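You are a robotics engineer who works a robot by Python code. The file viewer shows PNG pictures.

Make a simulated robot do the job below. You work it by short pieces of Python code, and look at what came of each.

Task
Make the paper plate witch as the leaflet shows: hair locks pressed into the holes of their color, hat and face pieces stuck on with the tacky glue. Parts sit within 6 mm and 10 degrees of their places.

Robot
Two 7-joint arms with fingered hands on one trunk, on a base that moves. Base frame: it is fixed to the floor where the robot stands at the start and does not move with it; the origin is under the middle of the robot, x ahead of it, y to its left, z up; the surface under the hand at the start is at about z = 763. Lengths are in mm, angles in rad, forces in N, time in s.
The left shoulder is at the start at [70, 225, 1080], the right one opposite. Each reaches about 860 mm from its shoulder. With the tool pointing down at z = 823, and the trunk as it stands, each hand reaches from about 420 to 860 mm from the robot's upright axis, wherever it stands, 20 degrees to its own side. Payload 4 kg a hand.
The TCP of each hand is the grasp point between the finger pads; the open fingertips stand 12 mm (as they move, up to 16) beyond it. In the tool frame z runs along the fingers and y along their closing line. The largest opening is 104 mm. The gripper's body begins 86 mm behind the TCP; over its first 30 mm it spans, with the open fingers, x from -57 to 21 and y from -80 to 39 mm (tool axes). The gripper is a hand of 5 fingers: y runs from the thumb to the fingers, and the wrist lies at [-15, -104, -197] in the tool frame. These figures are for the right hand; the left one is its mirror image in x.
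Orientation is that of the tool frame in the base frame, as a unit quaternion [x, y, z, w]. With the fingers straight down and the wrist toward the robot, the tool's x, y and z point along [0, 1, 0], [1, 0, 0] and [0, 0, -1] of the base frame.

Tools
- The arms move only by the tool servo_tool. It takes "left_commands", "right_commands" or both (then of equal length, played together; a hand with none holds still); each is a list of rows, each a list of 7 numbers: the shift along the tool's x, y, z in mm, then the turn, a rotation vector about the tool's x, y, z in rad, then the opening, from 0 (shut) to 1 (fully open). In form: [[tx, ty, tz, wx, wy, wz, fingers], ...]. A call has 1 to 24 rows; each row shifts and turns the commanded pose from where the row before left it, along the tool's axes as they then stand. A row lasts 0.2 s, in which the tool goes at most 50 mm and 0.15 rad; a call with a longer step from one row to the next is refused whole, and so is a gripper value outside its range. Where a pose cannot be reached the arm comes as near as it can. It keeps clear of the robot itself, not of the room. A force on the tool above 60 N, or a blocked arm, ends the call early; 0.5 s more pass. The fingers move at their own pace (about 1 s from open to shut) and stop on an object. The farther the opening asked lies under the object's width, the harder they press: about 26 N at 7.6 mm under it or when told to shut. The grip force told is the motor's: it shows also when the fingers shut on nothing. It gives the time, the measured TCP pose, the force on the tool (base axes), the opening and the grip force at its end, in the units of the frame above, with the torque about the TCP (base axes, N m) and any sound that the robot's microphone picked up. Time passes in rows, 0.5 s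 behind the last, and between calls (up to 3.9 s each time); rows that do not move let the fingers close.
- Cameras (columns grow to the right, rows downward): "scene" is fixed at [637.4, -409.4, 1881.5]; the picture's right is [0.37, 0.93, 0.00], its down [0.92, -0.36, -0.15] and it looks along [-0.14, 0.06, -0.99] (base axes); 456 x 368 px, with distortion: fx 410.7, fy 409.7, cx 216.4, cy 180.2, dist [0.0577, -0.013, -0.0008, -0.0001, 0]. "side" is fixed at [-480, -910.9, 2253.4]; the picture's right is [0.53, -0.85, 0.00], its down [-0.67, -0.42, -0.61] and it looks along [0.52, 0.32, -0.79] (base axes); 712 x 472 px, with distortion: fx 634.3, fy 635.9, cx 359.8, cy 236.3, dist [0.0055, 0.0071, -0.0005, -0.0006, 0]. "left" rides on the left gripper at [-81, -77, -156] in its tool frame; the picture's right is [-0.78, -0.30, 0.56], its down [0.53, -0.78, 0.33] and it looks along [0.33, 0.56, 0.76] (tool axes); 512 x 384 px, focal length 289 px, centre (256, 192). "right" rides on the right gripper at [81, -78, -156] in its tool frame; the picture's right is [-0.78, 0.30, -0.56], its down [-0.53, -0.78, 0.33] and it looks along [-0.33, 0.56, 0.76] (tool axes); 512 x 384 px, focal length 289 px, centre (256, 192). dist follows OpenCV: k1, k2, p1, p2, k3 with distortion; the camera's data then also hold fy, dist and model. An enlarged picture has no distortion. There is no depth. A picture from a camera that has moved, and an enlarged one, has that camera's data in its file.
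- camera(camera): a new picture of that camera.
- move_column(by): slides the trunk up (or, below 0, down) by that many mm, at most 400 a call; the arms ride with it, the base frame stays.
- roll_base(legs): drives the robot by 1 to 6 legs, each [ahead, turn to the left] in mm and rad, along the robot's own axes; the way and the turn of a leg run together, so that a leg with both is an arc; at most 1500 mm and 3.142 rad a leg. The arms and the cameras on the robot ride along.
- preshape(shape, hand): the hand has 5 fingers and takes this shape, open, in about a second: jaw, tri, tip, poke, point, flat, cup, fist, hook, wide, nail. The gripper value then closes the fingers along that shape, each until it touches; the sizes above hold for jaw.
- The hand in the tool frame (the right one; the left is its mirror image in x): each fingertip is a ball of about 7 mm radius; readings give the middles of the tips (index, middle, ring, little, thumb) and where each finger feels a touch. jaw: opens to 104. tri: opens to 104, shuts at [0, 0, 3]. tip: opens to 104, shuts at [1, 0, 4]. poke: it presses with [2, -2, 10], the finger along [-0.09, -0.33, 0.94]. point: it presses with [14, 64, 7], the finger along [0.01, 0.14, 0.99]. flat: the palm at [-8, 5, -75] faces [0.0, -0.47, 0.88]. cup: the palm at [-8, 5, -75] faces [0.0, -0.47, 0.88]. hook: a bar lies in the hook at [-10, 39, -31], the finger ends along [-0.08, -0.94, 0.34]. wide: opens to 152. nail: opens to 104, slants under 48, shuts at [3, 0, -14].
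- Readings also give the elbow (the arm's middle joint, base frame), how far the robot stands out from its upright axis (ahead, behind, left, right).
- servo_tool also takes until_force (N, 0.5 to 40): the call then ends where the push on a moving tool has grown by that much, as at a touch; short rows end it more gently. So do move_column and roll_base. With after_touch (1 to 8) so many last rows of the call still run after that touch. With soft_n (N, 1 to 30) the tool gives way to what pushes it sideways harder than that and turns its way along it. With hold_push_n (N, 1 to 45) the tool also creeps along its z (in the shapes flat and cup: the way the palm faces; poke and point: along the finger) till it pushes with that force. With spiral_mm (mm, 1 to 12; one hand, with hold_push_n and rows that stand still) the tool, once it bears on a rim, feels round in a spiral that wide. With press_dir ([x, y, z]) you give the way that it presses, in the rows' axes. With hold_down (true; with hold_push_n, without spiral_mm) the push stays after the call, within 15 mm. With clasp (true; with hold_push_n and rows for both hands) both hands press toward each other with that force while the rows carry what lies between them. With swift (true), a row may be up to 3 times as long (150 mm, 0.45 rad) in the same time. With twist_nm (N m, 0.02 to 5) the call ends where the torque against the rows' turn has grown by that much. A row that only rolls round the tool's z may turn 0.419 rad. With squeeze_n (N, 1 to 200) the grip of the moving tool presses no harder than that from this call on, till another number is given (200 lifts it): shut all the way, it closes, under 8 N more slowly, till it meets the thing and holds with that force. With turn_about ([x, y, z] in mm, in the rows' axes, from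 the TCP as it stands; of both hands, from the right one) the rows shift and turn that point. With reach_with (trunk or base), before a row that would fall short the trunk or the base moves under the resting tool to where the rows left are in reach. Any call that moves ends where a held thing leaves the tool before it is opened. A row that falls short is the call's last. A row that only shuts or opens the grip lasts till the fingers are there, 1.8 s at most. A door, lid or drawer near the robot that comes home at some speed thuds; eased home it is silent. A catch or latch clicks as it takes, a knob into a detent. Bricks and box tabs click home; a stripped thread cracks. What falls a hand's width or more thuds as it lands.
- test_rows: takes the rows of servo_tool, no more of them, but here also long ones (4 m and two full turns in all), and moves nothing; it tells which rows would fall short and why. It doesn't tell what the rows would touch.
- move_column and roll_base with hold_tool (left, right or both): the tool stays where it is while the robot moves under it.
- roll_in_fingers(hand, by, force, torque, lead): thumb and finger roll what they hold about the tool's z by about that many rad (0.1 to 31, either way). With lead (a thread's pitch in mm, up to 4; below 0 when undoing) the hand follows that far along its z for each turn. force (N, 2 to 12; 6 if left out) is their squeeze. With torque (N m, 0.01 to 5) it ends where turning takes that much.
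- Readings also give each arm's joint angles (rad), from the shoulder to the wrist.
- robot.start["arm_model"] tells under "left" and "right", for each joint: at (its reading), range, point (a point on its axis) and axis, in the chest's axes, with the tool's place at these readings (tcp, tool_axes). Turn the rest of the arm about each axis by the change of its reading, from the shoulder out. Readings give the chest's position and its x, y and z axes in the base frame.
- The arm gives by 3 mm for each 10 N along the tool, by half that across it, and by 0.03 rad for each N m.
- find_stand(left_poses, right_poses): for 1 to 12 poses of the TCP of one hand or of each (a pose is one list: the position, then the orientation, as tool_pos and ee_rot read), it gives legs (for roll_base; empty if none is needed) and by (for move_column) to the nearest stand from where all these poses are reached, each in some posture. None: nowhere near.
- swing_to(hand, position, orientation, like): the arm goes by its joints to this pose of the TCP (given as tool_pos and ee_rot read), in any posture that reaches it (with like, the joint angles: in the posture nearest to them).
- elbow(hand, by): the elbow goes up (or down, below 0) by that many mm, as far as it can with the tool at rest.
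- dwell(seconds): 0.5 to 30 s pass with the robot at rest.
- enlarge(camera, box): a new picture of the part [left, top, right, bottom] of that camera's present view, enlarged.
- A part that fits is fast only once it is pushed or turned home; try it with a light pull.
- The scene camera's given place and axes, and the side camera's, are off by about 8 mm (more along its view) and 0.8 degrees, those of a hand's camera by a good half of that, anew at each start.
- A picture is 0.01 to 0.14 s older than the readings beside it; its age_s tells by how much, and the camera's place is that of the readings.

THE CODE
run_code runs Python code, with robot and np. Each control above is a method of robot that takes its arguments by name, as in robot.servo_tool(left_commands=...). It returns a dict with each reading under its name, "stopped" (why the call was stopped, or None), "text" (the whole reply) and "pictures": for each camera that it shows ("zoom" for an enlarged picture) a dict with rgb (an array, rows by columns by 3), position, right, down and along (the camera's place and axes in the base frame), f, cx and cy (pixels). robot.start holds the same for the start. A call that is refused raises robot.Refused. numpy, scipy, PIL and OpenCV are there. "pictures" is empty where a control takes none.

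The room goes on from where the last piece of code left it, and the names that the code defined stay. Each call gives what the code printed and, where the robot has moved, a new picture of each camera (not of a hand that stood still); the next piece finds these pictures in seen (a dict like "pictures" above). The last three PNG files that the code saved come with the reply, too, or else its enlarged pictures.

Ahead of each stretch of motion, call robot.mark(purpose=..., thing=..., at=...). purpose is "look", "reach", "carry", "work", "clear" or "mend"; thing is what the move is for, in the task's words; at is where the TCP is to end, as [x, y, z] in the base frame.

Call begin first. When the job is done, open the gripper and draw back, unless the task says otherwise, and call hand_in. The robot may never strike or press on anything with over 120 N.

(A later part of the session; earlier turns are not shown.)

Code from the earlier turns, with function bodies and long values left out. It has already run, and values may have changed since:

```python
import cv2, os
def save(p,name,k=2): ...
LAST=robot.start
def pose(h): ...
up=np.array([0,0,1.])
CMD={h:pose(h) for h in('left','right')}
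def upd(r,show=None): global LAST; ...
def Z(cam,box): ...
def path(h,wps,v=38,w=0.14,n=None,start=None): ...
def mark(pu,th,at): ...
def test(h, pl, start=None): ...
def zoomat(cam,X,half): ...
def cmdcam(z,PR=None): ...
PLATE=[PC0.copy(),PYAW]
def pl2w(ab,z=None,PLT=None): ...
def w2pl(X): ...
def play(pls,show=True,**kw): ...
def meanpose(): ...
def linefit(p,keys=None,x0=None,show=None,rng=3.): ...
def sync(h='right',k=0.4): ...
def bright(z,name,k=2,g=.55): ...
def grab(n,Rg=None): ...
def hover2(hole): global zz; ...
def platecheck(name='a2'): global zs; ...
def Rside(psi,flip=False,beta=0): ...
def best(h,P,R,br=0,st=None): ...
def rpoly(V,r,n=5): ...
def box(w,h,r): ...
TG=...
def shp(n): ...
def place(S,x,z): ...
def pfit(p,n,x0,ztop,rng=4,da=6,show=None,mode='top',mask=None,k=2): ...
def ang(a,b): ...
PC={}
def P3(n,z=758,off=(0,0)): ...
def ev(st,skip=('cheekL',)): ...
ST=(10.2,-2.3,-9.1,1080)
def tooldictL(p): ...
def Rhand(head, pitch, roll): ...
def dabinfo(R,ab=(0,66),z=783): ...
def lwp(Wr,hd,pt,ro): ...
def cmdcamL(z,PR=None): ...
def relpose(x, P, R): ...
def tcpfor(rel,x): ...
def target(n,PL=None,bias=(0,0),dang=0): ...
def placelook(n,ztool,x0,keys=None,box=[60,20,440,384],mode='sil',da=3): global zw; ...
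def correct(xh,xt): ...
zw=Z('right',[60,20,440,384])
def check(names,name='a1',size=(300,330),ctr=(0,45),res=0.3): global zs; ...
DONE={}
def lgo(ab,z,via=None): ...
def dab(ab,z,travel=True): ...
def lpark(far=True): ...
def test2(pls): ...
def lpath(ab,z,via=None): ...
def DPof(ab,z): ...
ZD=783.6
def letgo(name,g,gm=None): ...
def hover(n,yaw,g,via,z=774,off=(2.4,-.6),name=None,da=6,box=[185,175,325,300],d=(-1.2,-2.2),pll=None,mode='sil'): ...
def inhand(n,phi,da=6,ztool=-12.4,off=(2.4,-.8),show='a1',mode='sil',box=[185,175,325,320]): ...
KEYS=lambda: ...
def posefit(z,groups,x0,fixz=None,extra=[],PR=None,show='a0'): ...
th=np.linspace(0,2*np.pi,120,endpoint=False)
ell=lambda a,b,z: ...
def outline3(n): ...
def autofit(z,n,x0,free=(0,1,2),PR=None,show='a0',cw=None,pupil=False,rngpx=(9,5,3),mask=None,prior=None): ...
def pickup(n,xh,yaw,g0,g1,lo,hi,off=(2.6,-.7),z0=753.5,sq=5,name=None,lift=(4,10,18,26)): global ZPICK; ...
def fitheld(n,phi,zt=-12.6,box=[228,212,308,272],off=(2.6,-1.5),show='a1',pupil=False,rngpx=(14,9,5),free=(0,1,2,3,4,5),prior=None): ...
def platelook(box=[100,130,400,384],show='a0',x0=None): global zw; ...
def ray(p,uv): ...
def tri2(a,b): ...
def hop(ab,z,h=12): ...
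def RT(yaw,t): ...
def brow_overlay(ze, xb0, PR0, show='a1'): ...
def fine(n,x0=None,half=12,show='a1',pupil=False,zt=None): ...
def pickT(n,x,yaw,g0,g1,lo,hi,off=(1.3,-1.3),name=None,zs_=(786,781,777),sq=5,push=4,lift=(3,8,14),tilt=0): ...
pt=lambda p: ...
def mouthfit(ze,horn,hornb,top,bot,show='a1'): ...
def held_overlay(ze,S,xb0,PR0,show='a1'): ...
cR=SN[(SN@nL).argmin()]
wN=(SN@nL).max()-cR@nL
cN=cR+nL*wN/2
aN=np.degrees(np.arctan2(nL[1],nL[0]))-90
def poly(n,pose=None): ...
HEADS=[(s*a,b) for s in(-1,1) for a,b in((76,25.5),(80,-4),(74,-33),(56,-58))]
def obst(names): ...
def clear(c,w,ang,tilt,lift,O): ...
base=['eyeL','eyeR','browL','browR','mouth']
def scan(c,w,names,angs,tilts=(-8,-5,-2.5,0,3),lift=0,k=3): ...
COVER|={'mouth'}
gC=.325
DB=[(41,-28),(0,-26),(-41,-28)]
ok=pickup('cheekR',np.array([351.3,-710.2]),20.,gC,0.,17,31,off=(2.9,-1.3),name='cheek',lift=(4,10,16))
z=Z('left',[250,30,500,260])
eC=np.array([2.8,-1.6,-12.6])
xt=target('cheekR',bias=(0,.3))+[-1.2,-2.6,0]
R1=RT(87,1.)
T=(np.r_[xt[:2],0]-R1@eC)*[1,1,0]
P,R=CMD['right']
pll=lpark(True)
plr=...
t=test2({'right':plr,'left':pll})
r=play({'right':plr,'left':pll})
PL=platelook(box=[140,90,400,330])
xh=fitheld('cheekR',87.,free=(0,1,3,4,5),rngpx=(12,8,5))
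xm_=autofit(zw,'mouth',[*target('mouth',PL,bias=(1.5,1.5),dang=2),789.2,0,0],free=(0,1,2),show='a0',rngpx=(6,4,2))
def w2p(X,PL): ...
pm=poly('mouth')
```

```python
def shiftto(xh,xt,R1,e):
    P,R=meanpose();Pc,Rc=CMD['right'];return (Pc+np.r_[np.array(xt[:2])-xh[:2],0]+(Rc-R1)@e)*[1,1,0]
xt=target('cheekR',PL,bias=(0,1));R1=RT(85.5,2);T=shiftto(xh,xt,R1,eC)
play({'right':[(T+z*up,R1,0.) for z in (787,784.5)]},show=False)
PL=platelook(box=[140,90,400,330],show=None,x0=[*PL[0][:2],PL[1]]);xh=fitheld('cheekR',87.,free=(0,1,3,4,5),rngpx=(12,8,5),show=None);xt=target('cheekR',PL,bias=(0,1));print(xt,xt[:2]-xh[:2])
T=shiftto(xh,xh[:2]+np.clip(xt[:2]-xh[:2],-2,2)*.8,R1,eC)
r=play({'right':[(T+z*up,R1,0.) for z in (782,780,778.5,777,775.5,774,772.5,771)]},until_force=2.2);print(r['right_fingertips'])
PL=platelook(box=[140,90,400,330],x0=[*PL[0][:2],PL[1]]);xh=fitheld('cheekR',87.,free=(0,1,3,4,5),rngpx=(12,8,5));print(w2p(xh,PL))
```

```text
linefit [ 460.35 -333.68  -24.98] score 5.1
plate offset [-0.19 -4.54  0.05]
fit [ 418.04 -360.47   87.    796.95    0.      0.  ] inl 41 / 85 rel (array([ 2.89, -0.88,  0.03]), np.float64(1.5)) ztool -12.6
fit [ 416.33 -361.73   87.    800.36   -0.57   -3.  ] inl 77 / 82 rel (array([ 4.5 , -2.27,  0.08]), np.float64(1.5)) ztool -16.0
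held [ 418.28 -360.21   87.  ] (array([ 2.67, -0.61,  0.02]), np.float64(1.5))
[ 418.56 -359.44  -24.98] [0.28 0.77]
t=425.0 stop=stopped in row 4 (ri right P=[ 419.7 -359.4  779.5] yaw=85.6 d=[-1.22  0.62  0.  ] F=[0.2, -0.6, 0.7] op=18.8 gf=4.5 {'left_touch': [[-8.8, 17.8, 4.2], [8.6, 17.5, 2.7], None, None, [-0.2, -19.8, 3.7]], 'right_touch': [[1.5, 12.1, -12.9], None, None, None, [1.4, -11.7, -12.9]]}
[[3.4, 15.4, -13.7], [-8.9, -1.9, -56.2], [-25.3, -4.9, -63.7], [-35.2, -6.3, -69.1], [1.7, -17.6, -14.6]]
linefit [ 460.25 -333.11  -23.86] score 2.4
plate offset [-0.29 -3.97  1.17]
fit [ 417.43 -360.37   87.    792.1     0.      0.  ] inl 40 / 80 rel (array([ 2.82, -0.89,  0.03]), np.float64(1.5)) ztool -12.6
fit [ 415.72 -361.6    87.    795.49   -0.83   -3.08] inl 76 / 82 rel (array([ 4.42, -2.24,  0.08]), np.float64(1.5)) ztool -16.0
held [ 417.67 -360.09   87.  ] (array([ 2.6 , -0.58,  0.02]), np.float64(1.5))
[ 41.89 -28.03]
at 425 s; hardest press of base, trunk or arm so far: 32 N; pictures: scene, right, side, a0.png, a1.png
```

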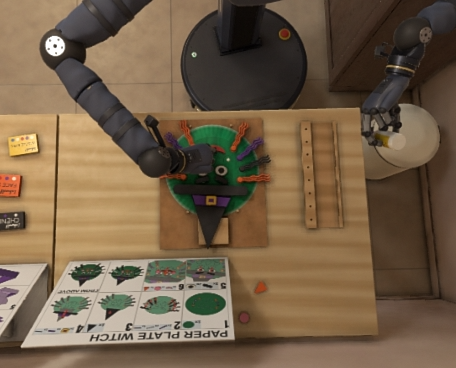

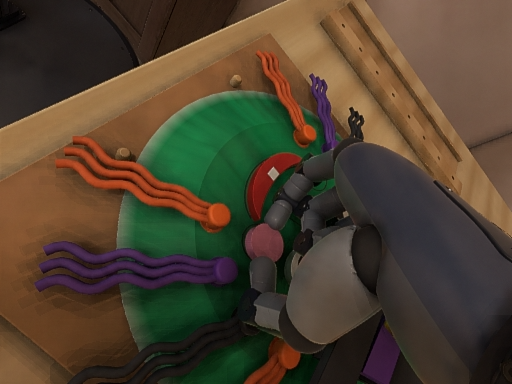

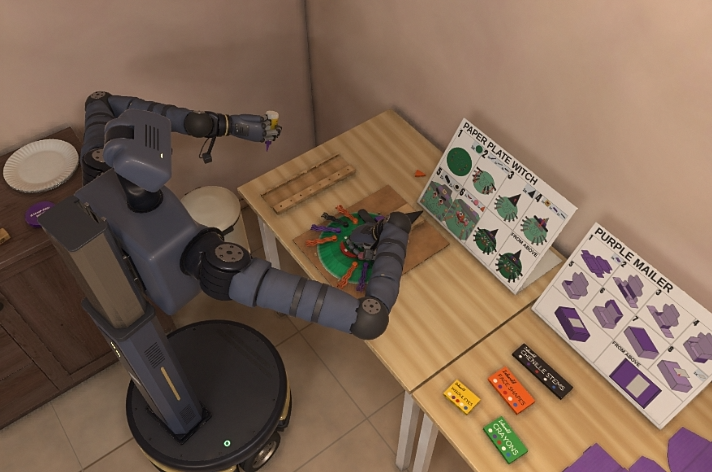

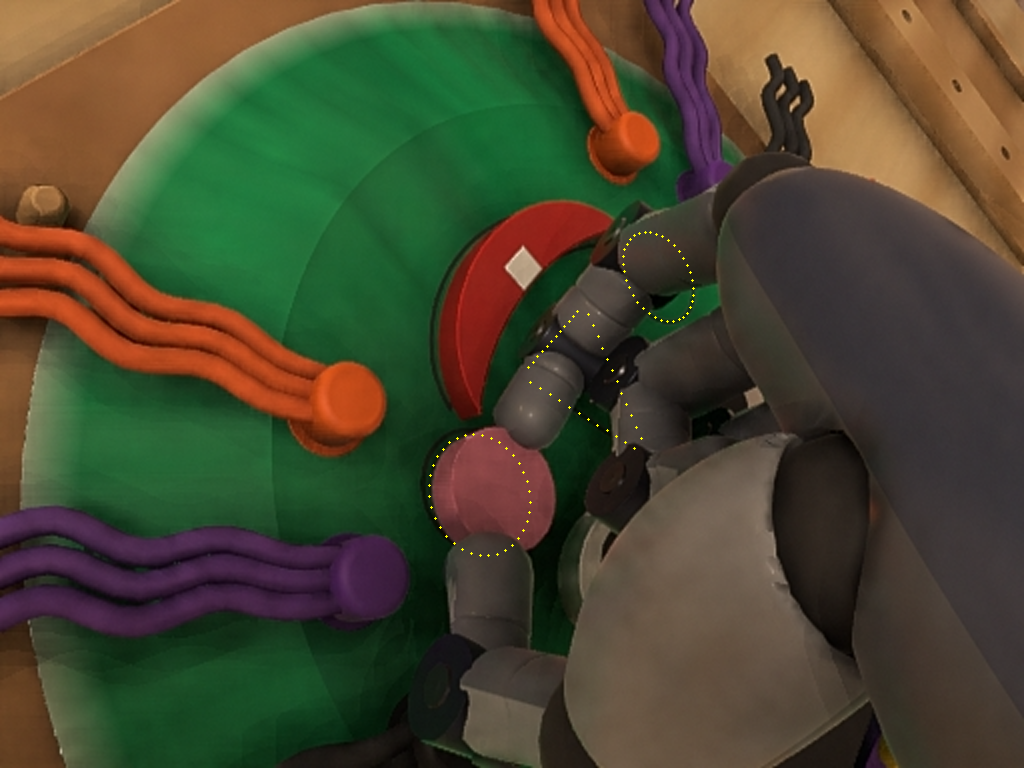

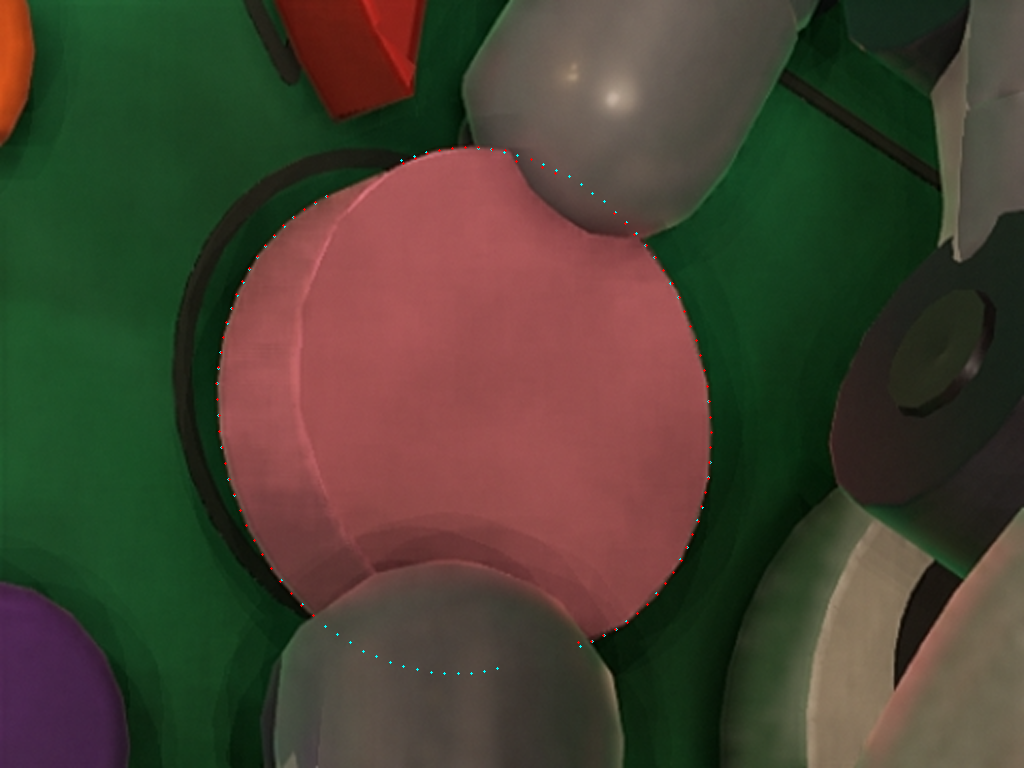

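```python
P,R=pose('right');X=P+R@[2,-20,-15]
zs=zoomat('side',X,20);save(zs,'a0',1.5)
zr=Z('right',[200,250,320,350]);save(bright(zr['rgb']) if False else np.clip(zr['rgb']*1.8,0,255).astype(np.uint8),'a1',2)
print(LAST['stopped']);print(LAST['right_torque'],LAST['right_ft_force'])
```

```text
stopped in row 4 (right hand): the force on the tool changed by as much as was asked; the commanded pose now lies on the row's line, as far along as the tool got
[-0.04, 0.02, 0.02] [0.2, -0.6, 0.7]
at 425 s; hardest press of base, trunk or arm so far: 32 N; pictures: a0.png, a1.png
```

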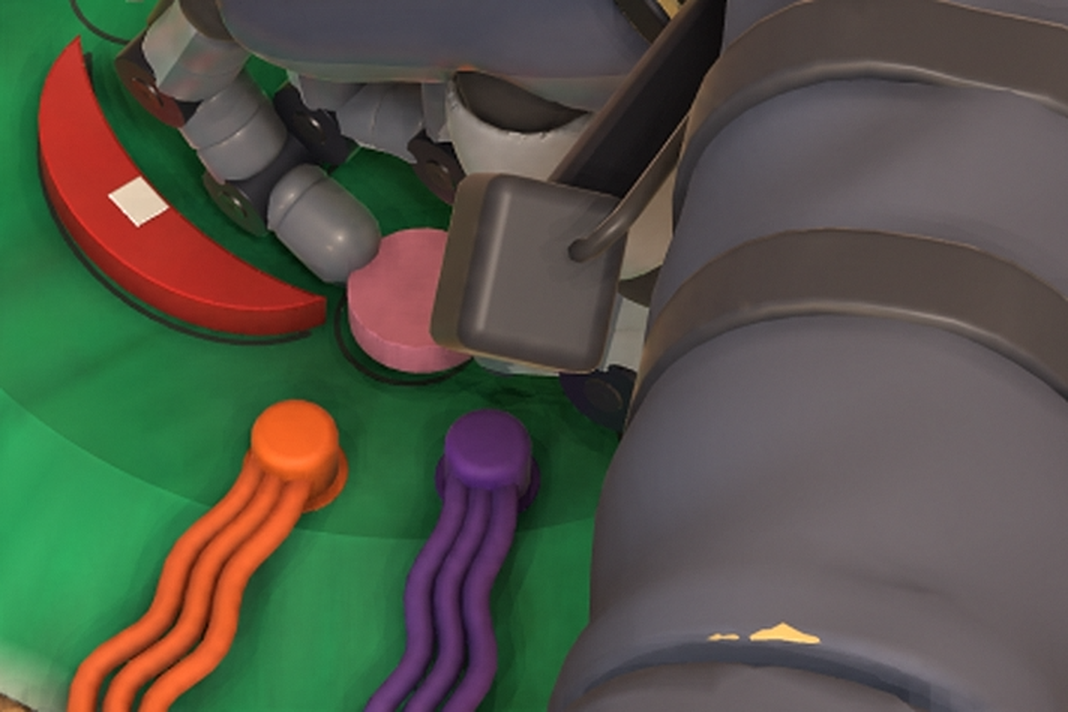

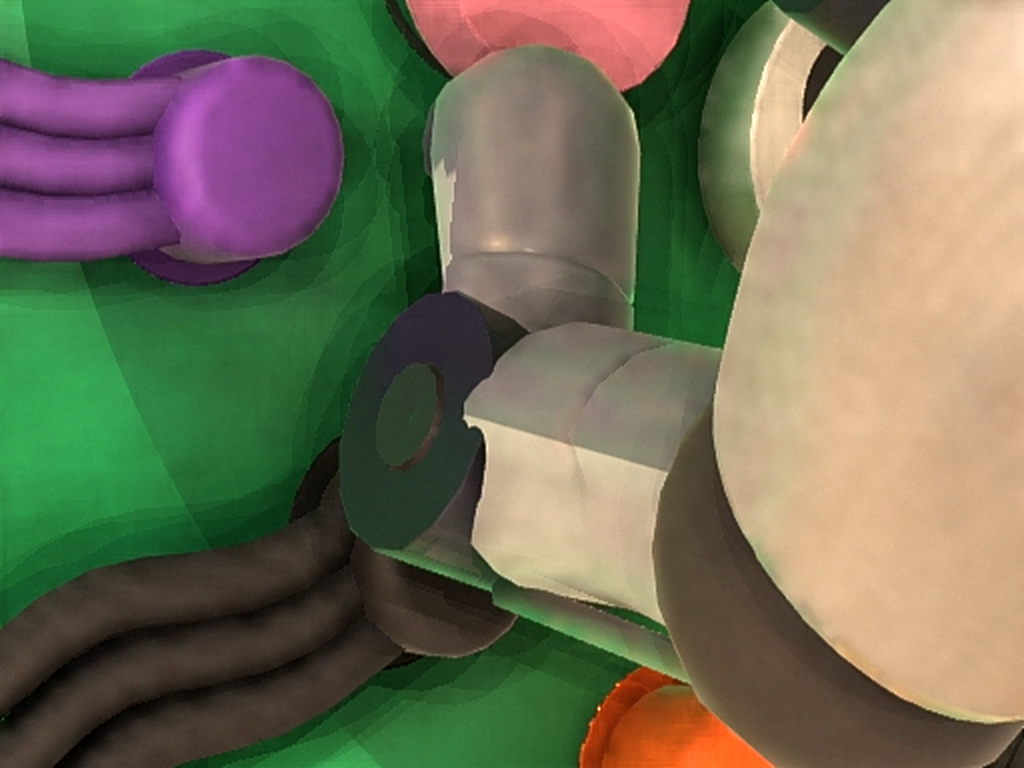

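```python
P,R=pose('right');cr=cmdcam(zr,(P,R))
X,e=tri2(ray(cr,np.array((408,417))/2),ray(zs,np.array((598,398))/1.5));print('ip',R.T@(X-P),e,w2pl(X),X[2])
X2,e=tri2(ray(cr,np.array((255,152))/2),ray(zs,np.array((488,440))/1.5));print('purple top',R.T@(X2-P),e,w2pl(X2),X2[2])
ze=Z('right',[228,212,308,272]);ce=cmdcam(ze,(P,R))
X3,e=tri2(ray(ce,np.array((412,62))/2),ray(zs,np.array((325,298))/1.5));print('horn top',R.T@(X3-P),e,w2pl(X3),X3[2])
```

```text
ip [ 23.44 -48.97 -48.77] 0.06914696657213157 [ 97.09 -29.67] 830.0112242564785
purple top [ 32.78 -37.07 -38.76] 2.3627454033966417 [ 89.6  -42.45] 819.5254452674501
horn top [ 8.38 17.83 -3.13] 2.407353442405463 [ 30.88 -38.39] 781.9255825008037
at 425 s; hardest press of base, trunk or arm so far: 32 N; pictures: 632_zoom.png
```

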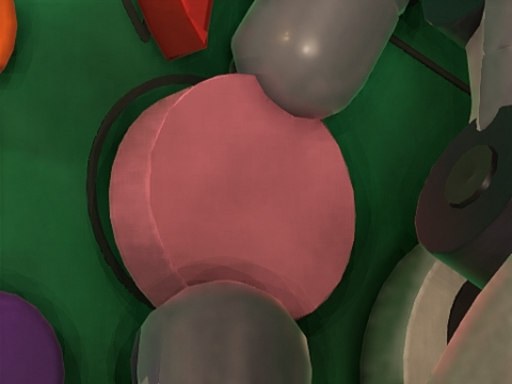

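```python
P,R=CMD['right'];E0=P+R@eC;R2=RT(85.5,6);T=E0-R2@eC
play({'right':[(T+.5*up,R2,0.)]},show=False)
r=play({'right':[(T-dz*up,R2,0.) for dz in (0.5,1.8,3,4.2,5.4)]},until_force=2.2);print(r['right_fingertips'])
ze=Z('right',[222,205,312,272]);save(ze,'a0',2)
zs=zoomat('side',pl2w((41,-28),786),20);save(zs,'a1',1.5)
```

```text
t=427.1 stop=stopped in row 5 (ri right P=[ 421.  -359.3  777.7] yaw=85.5 d=[0.15 1.6  0.  ] F=[-0.8, 0.1, 0.9] op=18.8 gf=5.0 {'left_touch': [[-9.0, 17.6, 3.9], [8.4, 17.0, 3.1], None, None, [-0.4, -20.1, 4.4]], 'right_touch': [[2.9, 12.7, -13.0], None, None, None, [0.9, -12.1, -11.8]]}
[[3.4, 15.4, -13.7], [-8.9, -1.9, -56.2], [-25.3, -4.9, -63.7], [-35.2, -6.3, -69.1], [1.7, -17.6, -14.6]]
at 427 s; hardest press of base, trunk or arm so far: 32 N; pictures: scene, right, side, a0.png, a1.png
```

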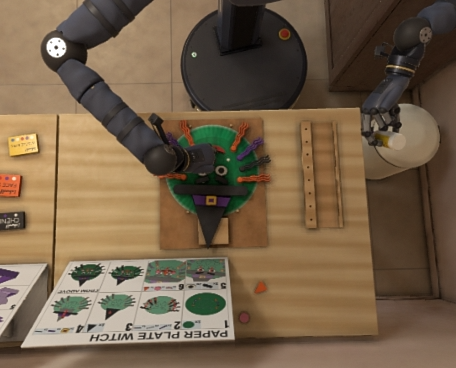

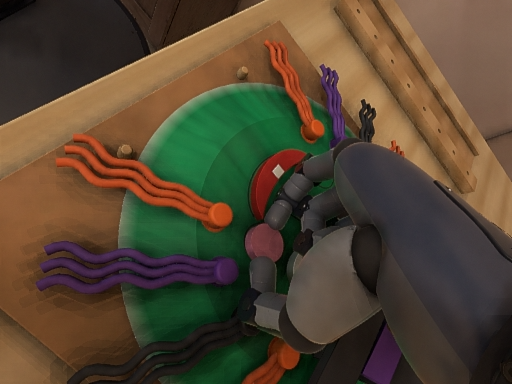

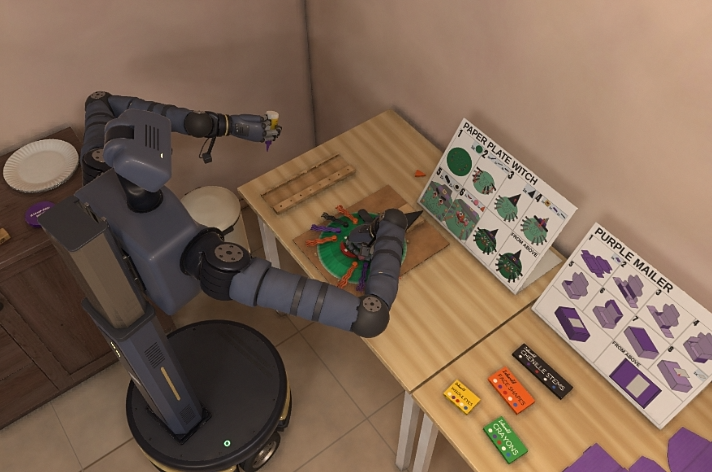

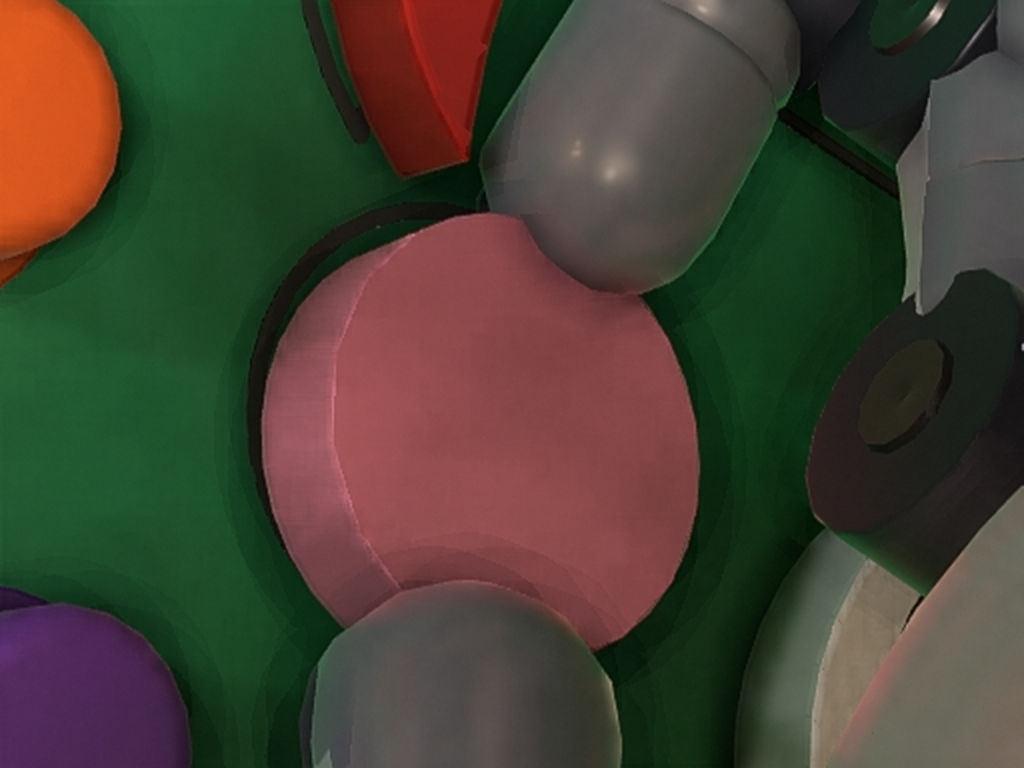

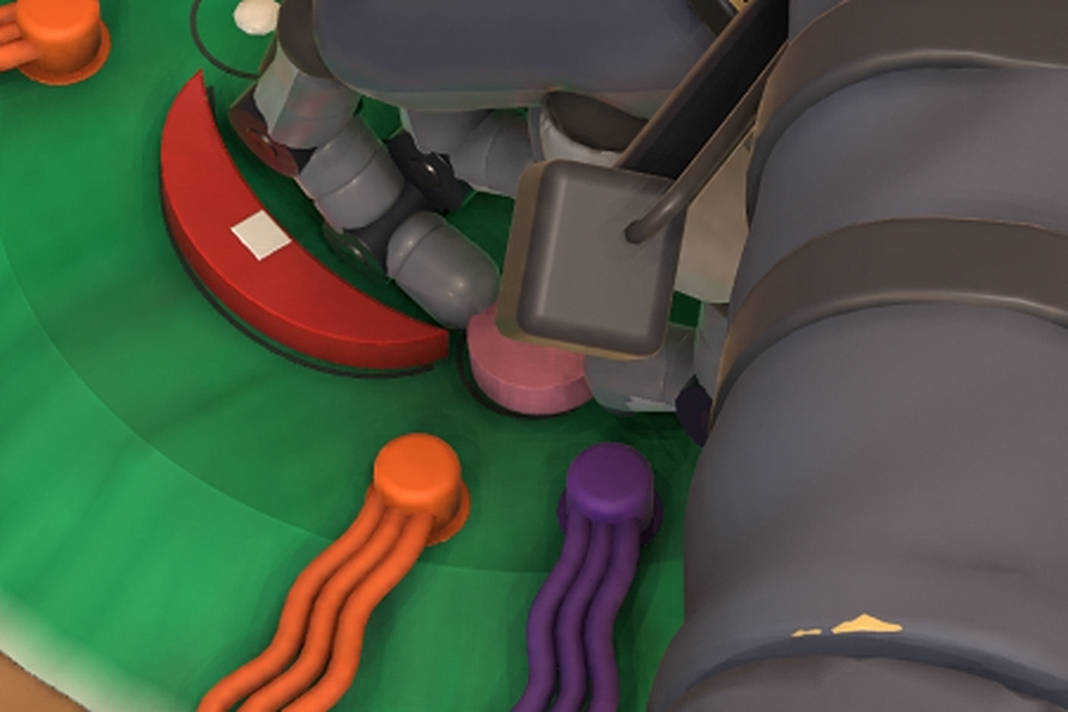

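```python
P,R=CMD['right'];mark('clear','cheek',P+25*up)
pl=[(P+.6*up,R,.255),(P+1.8*up,R,.255),(P+4.5*up,R,.255),(P+12*up,R,.255)]
W1=np.array([560,-318,850.]);RW=RT(20,-2)
pl+=path('right',[(P+[6,2,36],RT(80,4),.27,20),(W1,RW,.33,36)],v=36,start=(pl[-1][0],R))
pl=[(a,b,max(g,.255)) for a,b,g in pl];t=test('right',pl);assert t.startswith('every'),t
# plan only for now: clearances with the thumb's knuckle as low as it proved to be
def clear(c,w,ang,tilt,lift,O,IP=(23,-24.)):
    out=[]
    for op,lf in((0,0),(2.5,2)):
        yi=w/2+4.8+op;yt=-w/2-5.2-op
        segs=[((yi,-13.3),(yi+16,-17.6),7.6),((yi+16,-17.6),(yi+29,-38.5),8),((yt,-15.1),(yt-IP[0],IP[1]),8.3),((yt-IP[0],IP[1]),(yt-IP[0]-.1,IP[1]),10)]
        t=np.radians(tilt);u=np.array([np.cos(np.radians(ang)),np.sin(np.radians(ang))]);best_=[]
        low=max(y*np.sin(t) for y in(w/2,-w/2))
        for a,b,rad in segs:
            q=np.linspace(a,b,7);y=q[:,0]*np.cos(t)-(q[:,1]+6.6)*np.sin(t);z=(q[:,1]+6.6)*np.cos(t)+q[:,0]*np.sin(t);h=low-z+lift+lf;X=np.array(c)+y[:,None]*u;m=99
            for p,H in O:
                d=np.array([max(0,-cv2.pointPolygonTest(p,(float(x_),float(y_)),True)) for x_,y_ in X]);m=min(m,(np.hypot(d,np.maximum(h-H,0))-rad).min())
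            best_.append(m)
        out.append((min(best_[:2]),min(best_[2:])))
    return np.min(out,0)
O=obst(base)
for IP in((24,-31),(23,-26),(23,-24),(23,-22)): print(IP,[clear((41.9,-27.5),24,200.5,t_,l_,O,IP) for t_,l_ in((2,4),(6,1.3))])
```

```text
(24, -31) [array([2.23, 3.06]), array([1.39, 3.17])]
(23, -26) [array([2.23, 2.7 ]), array([1.39, 2.81])]
(23, -24) [array([2.23, 2.33]), array([1.39, 2.41])]
(23, -22) [array([2.23, 0.81]), array([1.39, 1.76])]
at 427 s; hardest press of base, trunk or arm so far: 32 N; pictures: scene, side
```

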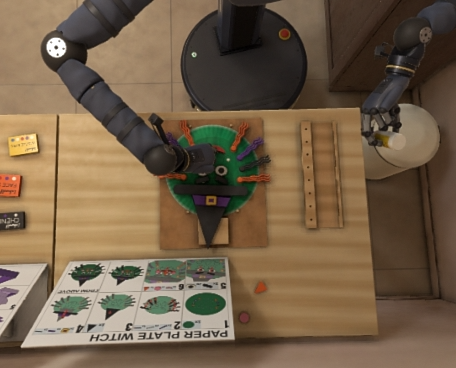

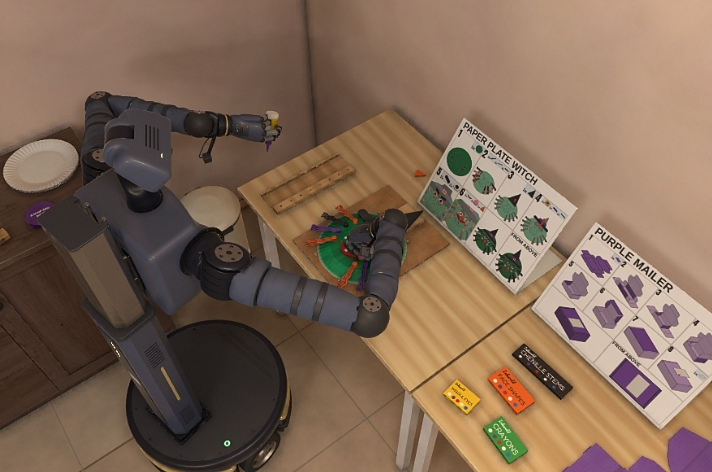

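```python
play({'right':pl},show=False);COVER|={'chkR'}
mark('reach','nose',P3('nose',754,cN))
r=upd(robot.roll_base(legs=[[112,0]]));print(r['stopped'],r['robot x, y, heading'],r['chest position'],r['left_tool_pos'],r['right_tool_pos'],r['left_elbow'])
def rebase():
    global ST
    for h in('left','right'): CMD[h]=pose(h)
    c=LAST['chest position'];ax=np.array(LAST['chest axes']);ST=(c[0],c[1],np.degrees(np.arctan2(ax[0,1],ax[0,0])),1080);print('ST',ST)
rebase()
zp=zoomat('side',pl2w((0,-20),784),30);save(zp,'a1',1.5)
zq=zoomat('scene',P3('cheekL',800),45);save(zq,'a0',2)
```

```text
None [117.7, -20.8, -0.158] [121.2, -17.9, 1083.7] [683.4, 42.0, 949.8] [672.2, -333.1, 848.8] [433.3, 444.4, 1026.6]
ST (121.2, -17.9, np.float64(-9.126034584626973), 1080)
at 432 s; hardest press of base, trunk or arm so far: 32 N; pictures: scene, right, left, side, a1.png, a0.png
```

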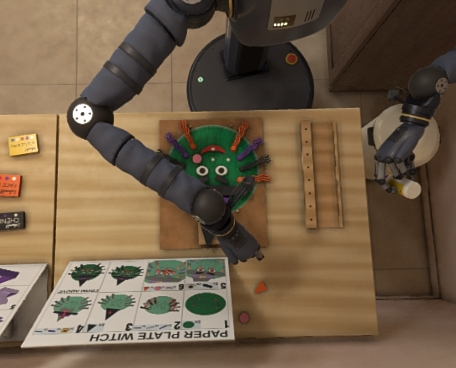

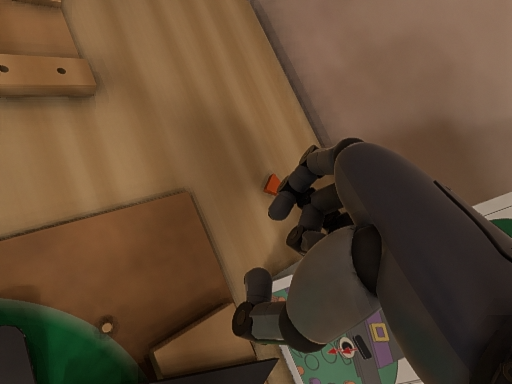

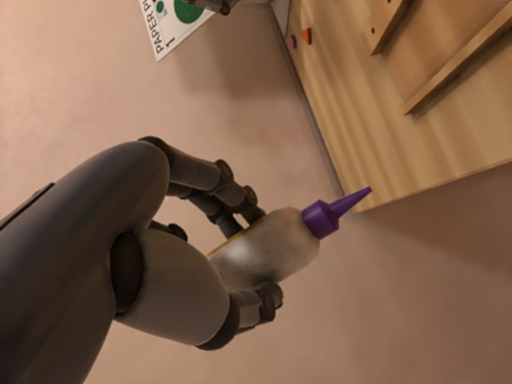

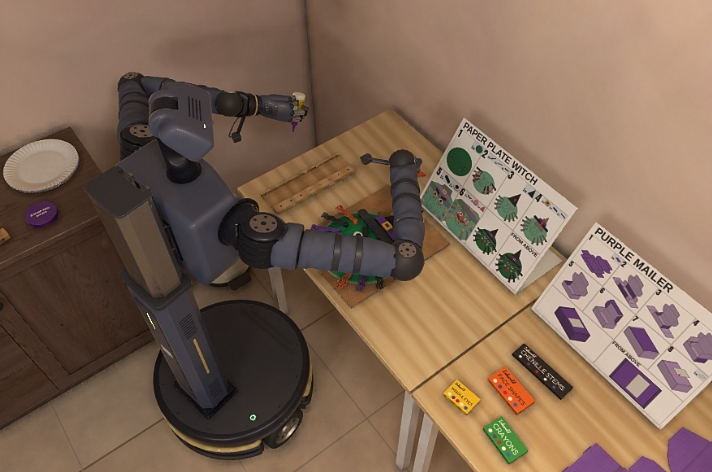

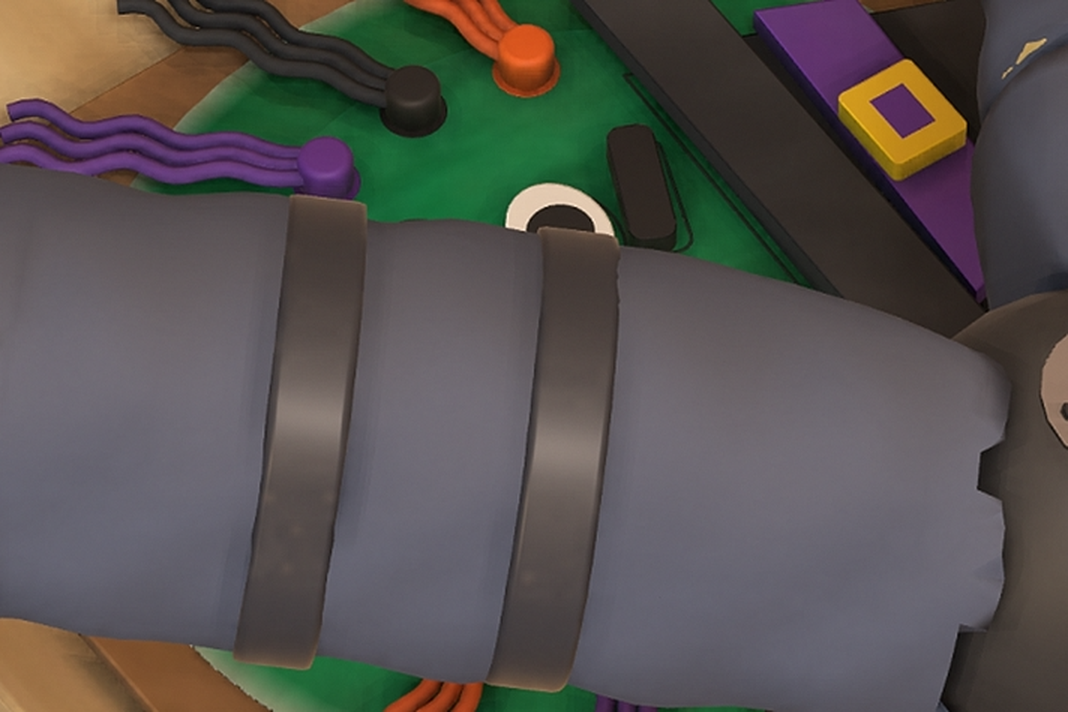

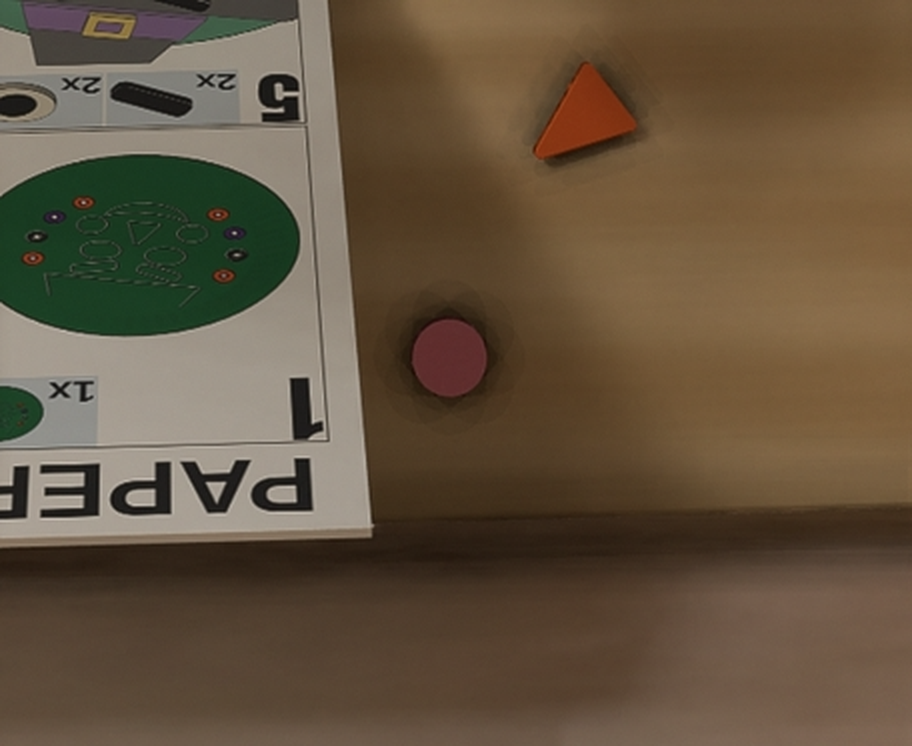

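```python
zp=zoomat('scene',pl2w((0,-20),784),28);xp=linefit(zp,KEYS(),show='a2');print(xp-[*PLATE[0][:2],PLATE[1]]);PLATE[:]=[np.array([xp[0],xp[1],783.4]),xp[2]]
fine('mouth',target('mouth',bias=(.5,1),dang=4),half=16,show='a1');fine('cheekR',target('cheekR',bias=(.8,.3)),show=None)
def clear(c,w,ang,tilt,lift,O,IP=(23,-23.)):
    return clear0(c,w,ang,tilt,lift,O,IP)
```

```text
linefit [ 460.64 -328.83  -25.03] score 15.8
[ 0.1   0.32 -0.  ]
mouth off [ 2.18 -0.05] 2.2 angle 6.6
cheekR off [1.94 1.41] 2.4 angle 0.0
at 432 s; hardest press of base, trunk or arm so far: 32 N; pictures: a2.png, a1.png
```

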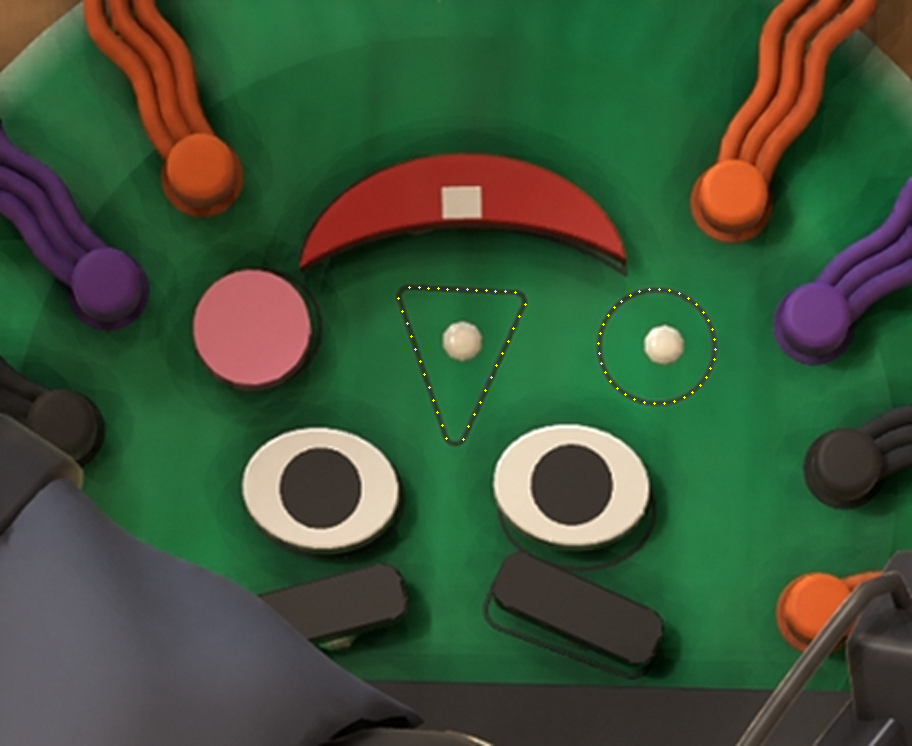

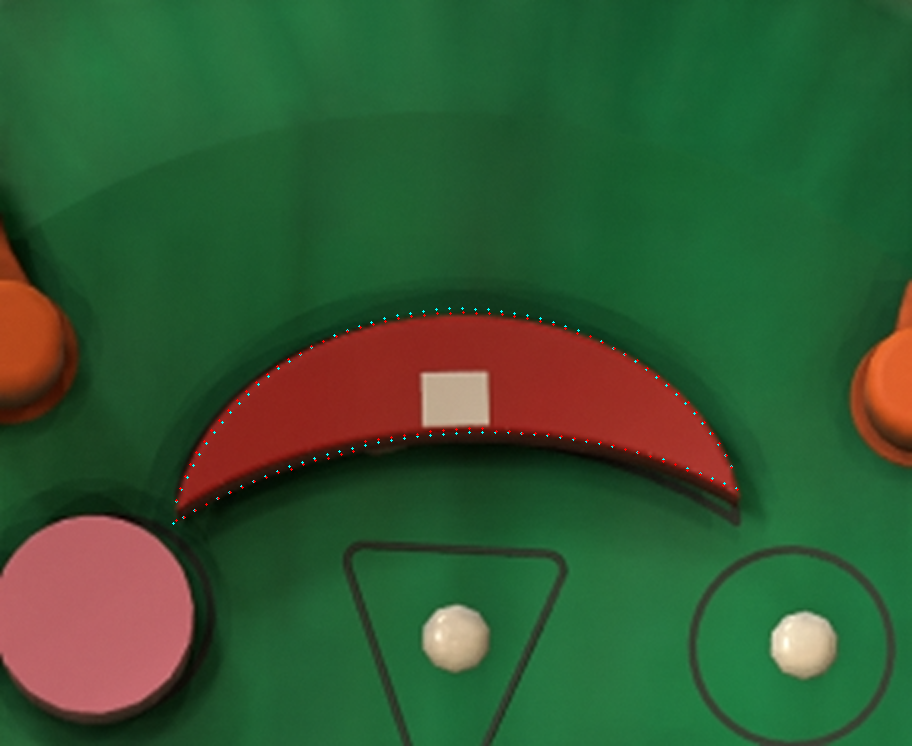

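```python
DONE['mouth']=np.array([.4,-58.,4.5])
def clear(c,w,ang,tilt,lift,O,IP=(23,-24.)):
    out=[]
    for op,lf in((0,0),(2.5,2)):
        yi=w/2+4.8+op;yt=-w/2-5.2-op
        segs=[((yi,-13.3),(yi+16,-17.6),7.6),((yi+16,-17.6),(yi+29,-38.5),8),((yt,-15.1),(yt-IP[0],IP[1]),8.3),((yt-IP[0],IP[1]),(yt-IP[0]-.1,IP[1]),10.5)]
        t=np.radians(tilt);u=np.array([np.cos(np.radians(ang)),np.sin(np.radians(ang))]);best_=[]
        low=max(y*np.sin(t) for y in(w/2,-w/2))
        for a,b,rad in segs:
            q=np.linspace(a,b,7);y=q[:,0]*np.cos(t)-(q[:,1]+6.6)*np.sin(t);z=(q[:,1]+6.6)*np.cos(t)+q[:,0]*np.sin(t);h=low-z+lift+lf;X=np.array(c)+y[:,None]*u;m=99
            for p,H in O:
                d=np.array([max(0,-cv2.pointPolygonTest(p,(float(x_),float(y_)),True)) for x_,y_ in X]);m=min(m,(np.hypot(d,np.maximum(h-H,0))-rad).min())
            best_.append(m)
        out.append((min(best_[:2]),min(best_[2:])))
    return np.min(out,0)
def obst(names):
    o=[(poly(n),6.2) for n in names]+[(np.array(c)+8.2*np.c_[np.cos(th),np.sin(th)],12.) for c in HEADS];return [(p.astype(np.float32),h) for p,h in o]
cL=np.array([-cN[0],cN[1]]);N0=np.array(TG['nose'][0])
for ex in(['cheekR'],['cheekR','cheekL']):
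    for lift in(0,2):
        print('nose',ex,lift);scan(N0+cN,wN,base+ex,[158.2],tilts=(-8,-5,-2,0,3,6),lift=lift,k=2);scan(N0+cL,wN,base+ex,[201.8],tilts=(-8,-5,-2,0,3,6),lift=lift,k=1);scan((0,-25),17,base+ex,[180],tilts=(-8,-5,-2,0,3,6),lift=lift,k=1)
for nm,ex in(('cheekL no nose',['cheekR']),('cheekL with nose',['cheekR','nose'])):
    for lift in(0,3,5): print(nm,lift);scan((-41,-28),24,base+ex,range(130,180,4),lift=lift,k=2)
```

```text
nose ['cheekR'] 0
    [2.93 0.97] ang 158.2 yaw 43.0 tilt 6
    [ 3.33 -0.65] ang 158.2 yaw 43.0 tilt 3
    [-1.48 -0.3 ] ang 201.8 yaw 87.0 tilt -2
    [7.89 4.27] ang 180 yaw 65 tilt 6
nose ['cheekR'] 2
    [3.56 2.62] ang 158.2 yaw 43.0 tilt 6
    [4.13 0.91] ang 158.2 yaw 43.0 tilt 3
    [0.49 1.62] ang 201.8 yaw 87.0 tilt -2
    [8.18 5.94] ang 180 yaw 65 tilt 6
nose ['cheekR', 'cheekL'] 0
    [-2.77 -2.66] ang 158.2 yaw 43.0 tilt 0
    [-1.2  -3.19] ang 158.2 yaw 43.0 tilt -2
    [-1.48 -0.3 ] ang 201.8 yaw 87.0 tilt -2
    [ 0.14 -1.85] ang 180 yaw 65 tilt -5
nose ['cheekR', 'cheekL'] 2
    [-0.89 -0.76] ang 158.2 yaw 43.0 tilt 0
    [ 0.71 -1.28] ang 158.2 yaw 43.0 tilt -2
    [0.49 1.62] ang 201.8 yaw 87.0 tilt -2
    [2.12 0.14] ang 180 yaw 65 tilt -5
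cheekL no nose 0
    [0.25 1.71] ang 162 yaw 47 tilt -8
    [ 1.44 -0.36] ang 158 yaw 43 tilt -8
cheekL no nose 3
    [3.2  1.93] ang 158 yaw 43 tilt -8
    [1.81 3.66] ang 162 yaw 47 tilt -8
cheekL no nose 5
    [4.24 3.6 ] ang 158 yaw 43 tilt -8
    [3.04 5.15] ang 162 yaw 47 tilt -8
cheekL with nose 0
    [-0.16 -1.73] ang 130 yaw 15 tilt 3
    [-1.52 -1.78] ang 154 yaw 39 tilt -5
cheekL with nose 3
    [0.76 0.69] ang 142 yaw 27 tilt -5
    [0.65 0.53] ang 154 yaw 39 tilt -5
cheekL with nose 5
    [2.2  2.32] ang 142 yaw 27 tilt -5
    [2.12 2.21] ang 154 yaw 39 tilt -5
at 432 s; hardest press of base, trunk or arm so far: 32 N; pictures: none, as the robot has not moved
```

```python
gN=.335;Rb=RT(PC['nose'][2]+aN,-2.5);B=(P3('nose',0,cN)+[-1,-1.5,0]-Rb@np.array([2.9,-1.5,-12]))*[1,1,0];P,R=CMD['right']
mark('reach','nose',B+754*up)
pl=path('right',[(B+[-45,6,822],RT(2,-2.5),gN,36),(B+[-5,1,790],Rb,gN,26),(B+772*up,Rb,gN,14)],v=36);t=test('right',pl);assert t.startswith('every'),t
r=play({'right':pl});print(r['right_fingertips'],r['right_elbow'])
ze=Z('right',[205,205,305,280]);cw=cmdcam(ze,meanpose())
xh,s=pfit(cw,'nose',PC['nose']+[-1,-1.5,0],767.5,rng=5,da=6,mode='sil');print(xh)
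x=autofit(ze,'nose',[*xh,767.5,0,0],free=(0,1,2),show=None,rngpx=(8,5,3))
x4=autofit(ze,'nose',x,free=(0,1,2,3),show='a0',rngpx=(6,4,3))
```

```text
t=434.2 stop=None right P=[ 798.4 -327.3  773.6] yaw=-6.4 d=[-2.14  1.62  1.6 ] F=[-0.8, -0.3, -0.4] op=33.7 gf=0.0 {'left_touch': [[-8.5, 18.6, 4.5], [8.9, 17.9, 3.9], None, None, [-0.1, -20.4, 4.3]]}
[[2.3, 24.2, -12.8], [-9.1, -4.5, -47.3], [-25.0, -7.5, -55.2], [-36.2, -7.8, -62.3], [2.0, -25.0, -15.9]] [402.6, -456.1, 1002.9]
[ 802.59 -331.95  -74.62]
fit [ 802.6  -331.96  -74.74  767.5     0.      0.  ] inl 86 / 100 rel (array([-3.47,  3.54,  0.15]), np.float64(-68.2118504305112)) ztool 5.3
fit [ 802.74 -332.14  -74.7   767.18    0.      0.  ] inl 88 / 100 rel (array([-3.63,  3.7 ,  0.16]), np.float64(-68.17874952183834)) ztool 5.6
at 434 s; hardest press of base, trunk or arm so far: 32 N; pictures: scene, right, side, a0.png
```

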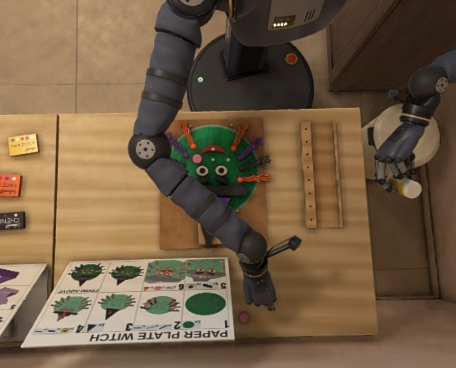

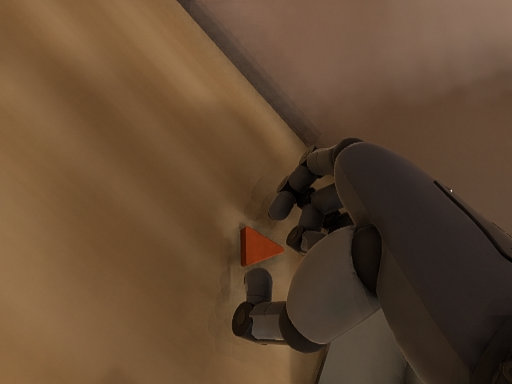

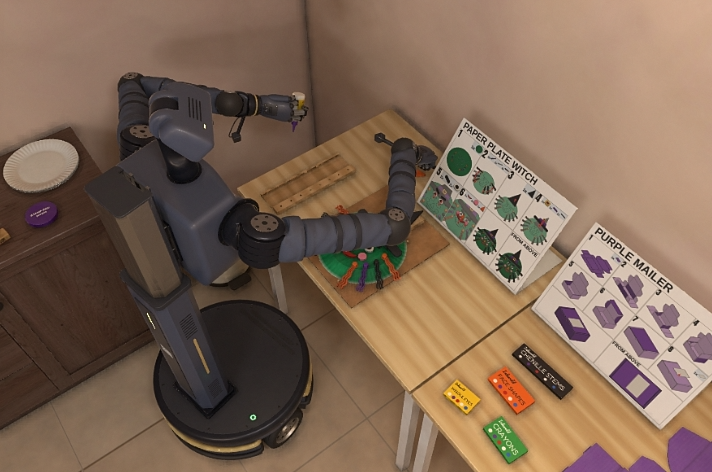

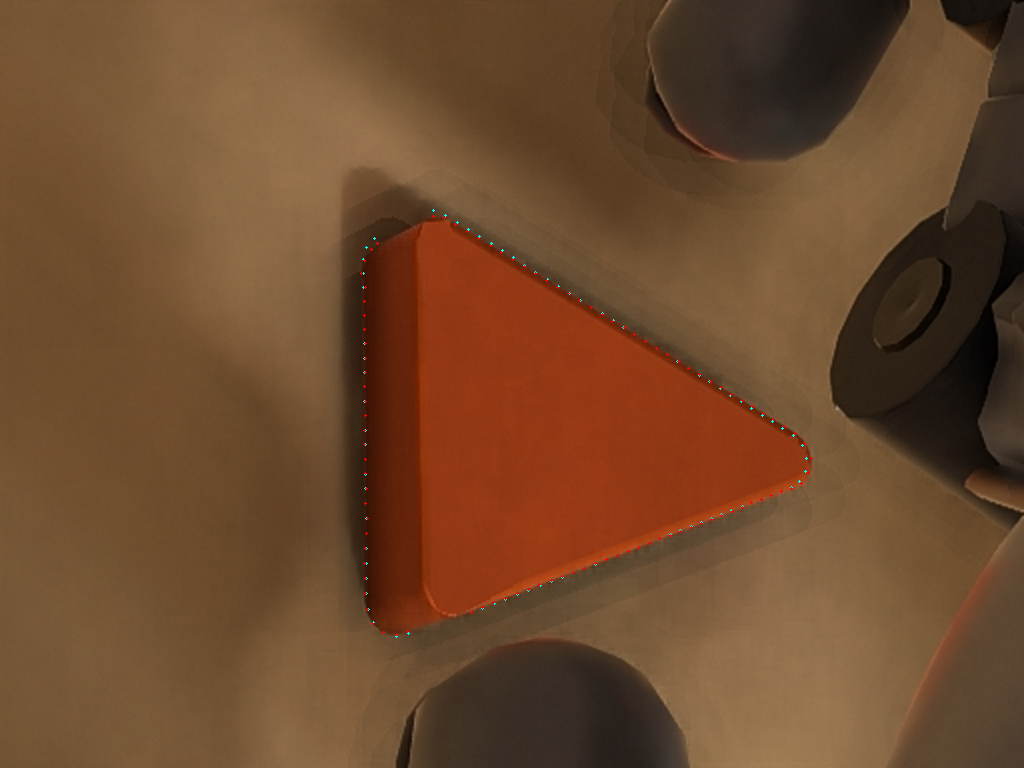

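```python
sync('right',.5)
Xp=place(np.array([cN]),x,766)[0];P,_=meanpose();Rb=RT(-6.5,-2.5)
T=(Xp-Rb@np.array([2.9,-1.3,-12])+(CMD['right'][0]-P))*[1,1,0]
play({'right':[(T+z*up,Rb,gN) for z in (766,761,758)]})
def noserel():
    global ze
    ze=Z('right',[215,205,315,280]);P,R=meanpose();best_=None
    xx=autofit(ze,'nose',[*x[:3],767.3,0,0],free=(0,1,2),show='a0',rngpx=(14,8,5,3))
    print('pinch centre in tool',R.T@(place(np.array([cN]),xx,767.3)[0]-P),'corner',R.T@(place(np.array([cR]),xx,767.3)[0]-P),LAST['right_fingertips'][0],LAST['right_fingertips'][4]);return xx
xx=noserel()
```

```text
t=435.2 stop=None right P=[ 801.9 -330.3  758.7] yaw=-6.3 d=[ 0.35 -0.54  0.7 ] F=[0.5, -0.7, -0.2] op=33.7 gf=0.1 {'left_touch': [[-9.1, 17.7, 4.2], [8.3, 16.6, 2.3], None, None, [-0.4, -20.2, 4.4]]}
fit [ 802.32 -331.7   -74.85  767.3     0.      0.  ] inl 77 / 96 rel (array([-1.59,  0.78,  0.03]), np.float64(-68.34733070054634)) ztool -8.9
pinch centre in tool [ 3.73 -2.5  -9.07] corner [  3.76 -15.09  -9.62] [2.3, 24.2, -12.8] [2.0, -25.0, -15.9]
at 435 s; hardest press of base, trunk or arm so far: 32 N; pictures: scene, right, side, a0.png
```

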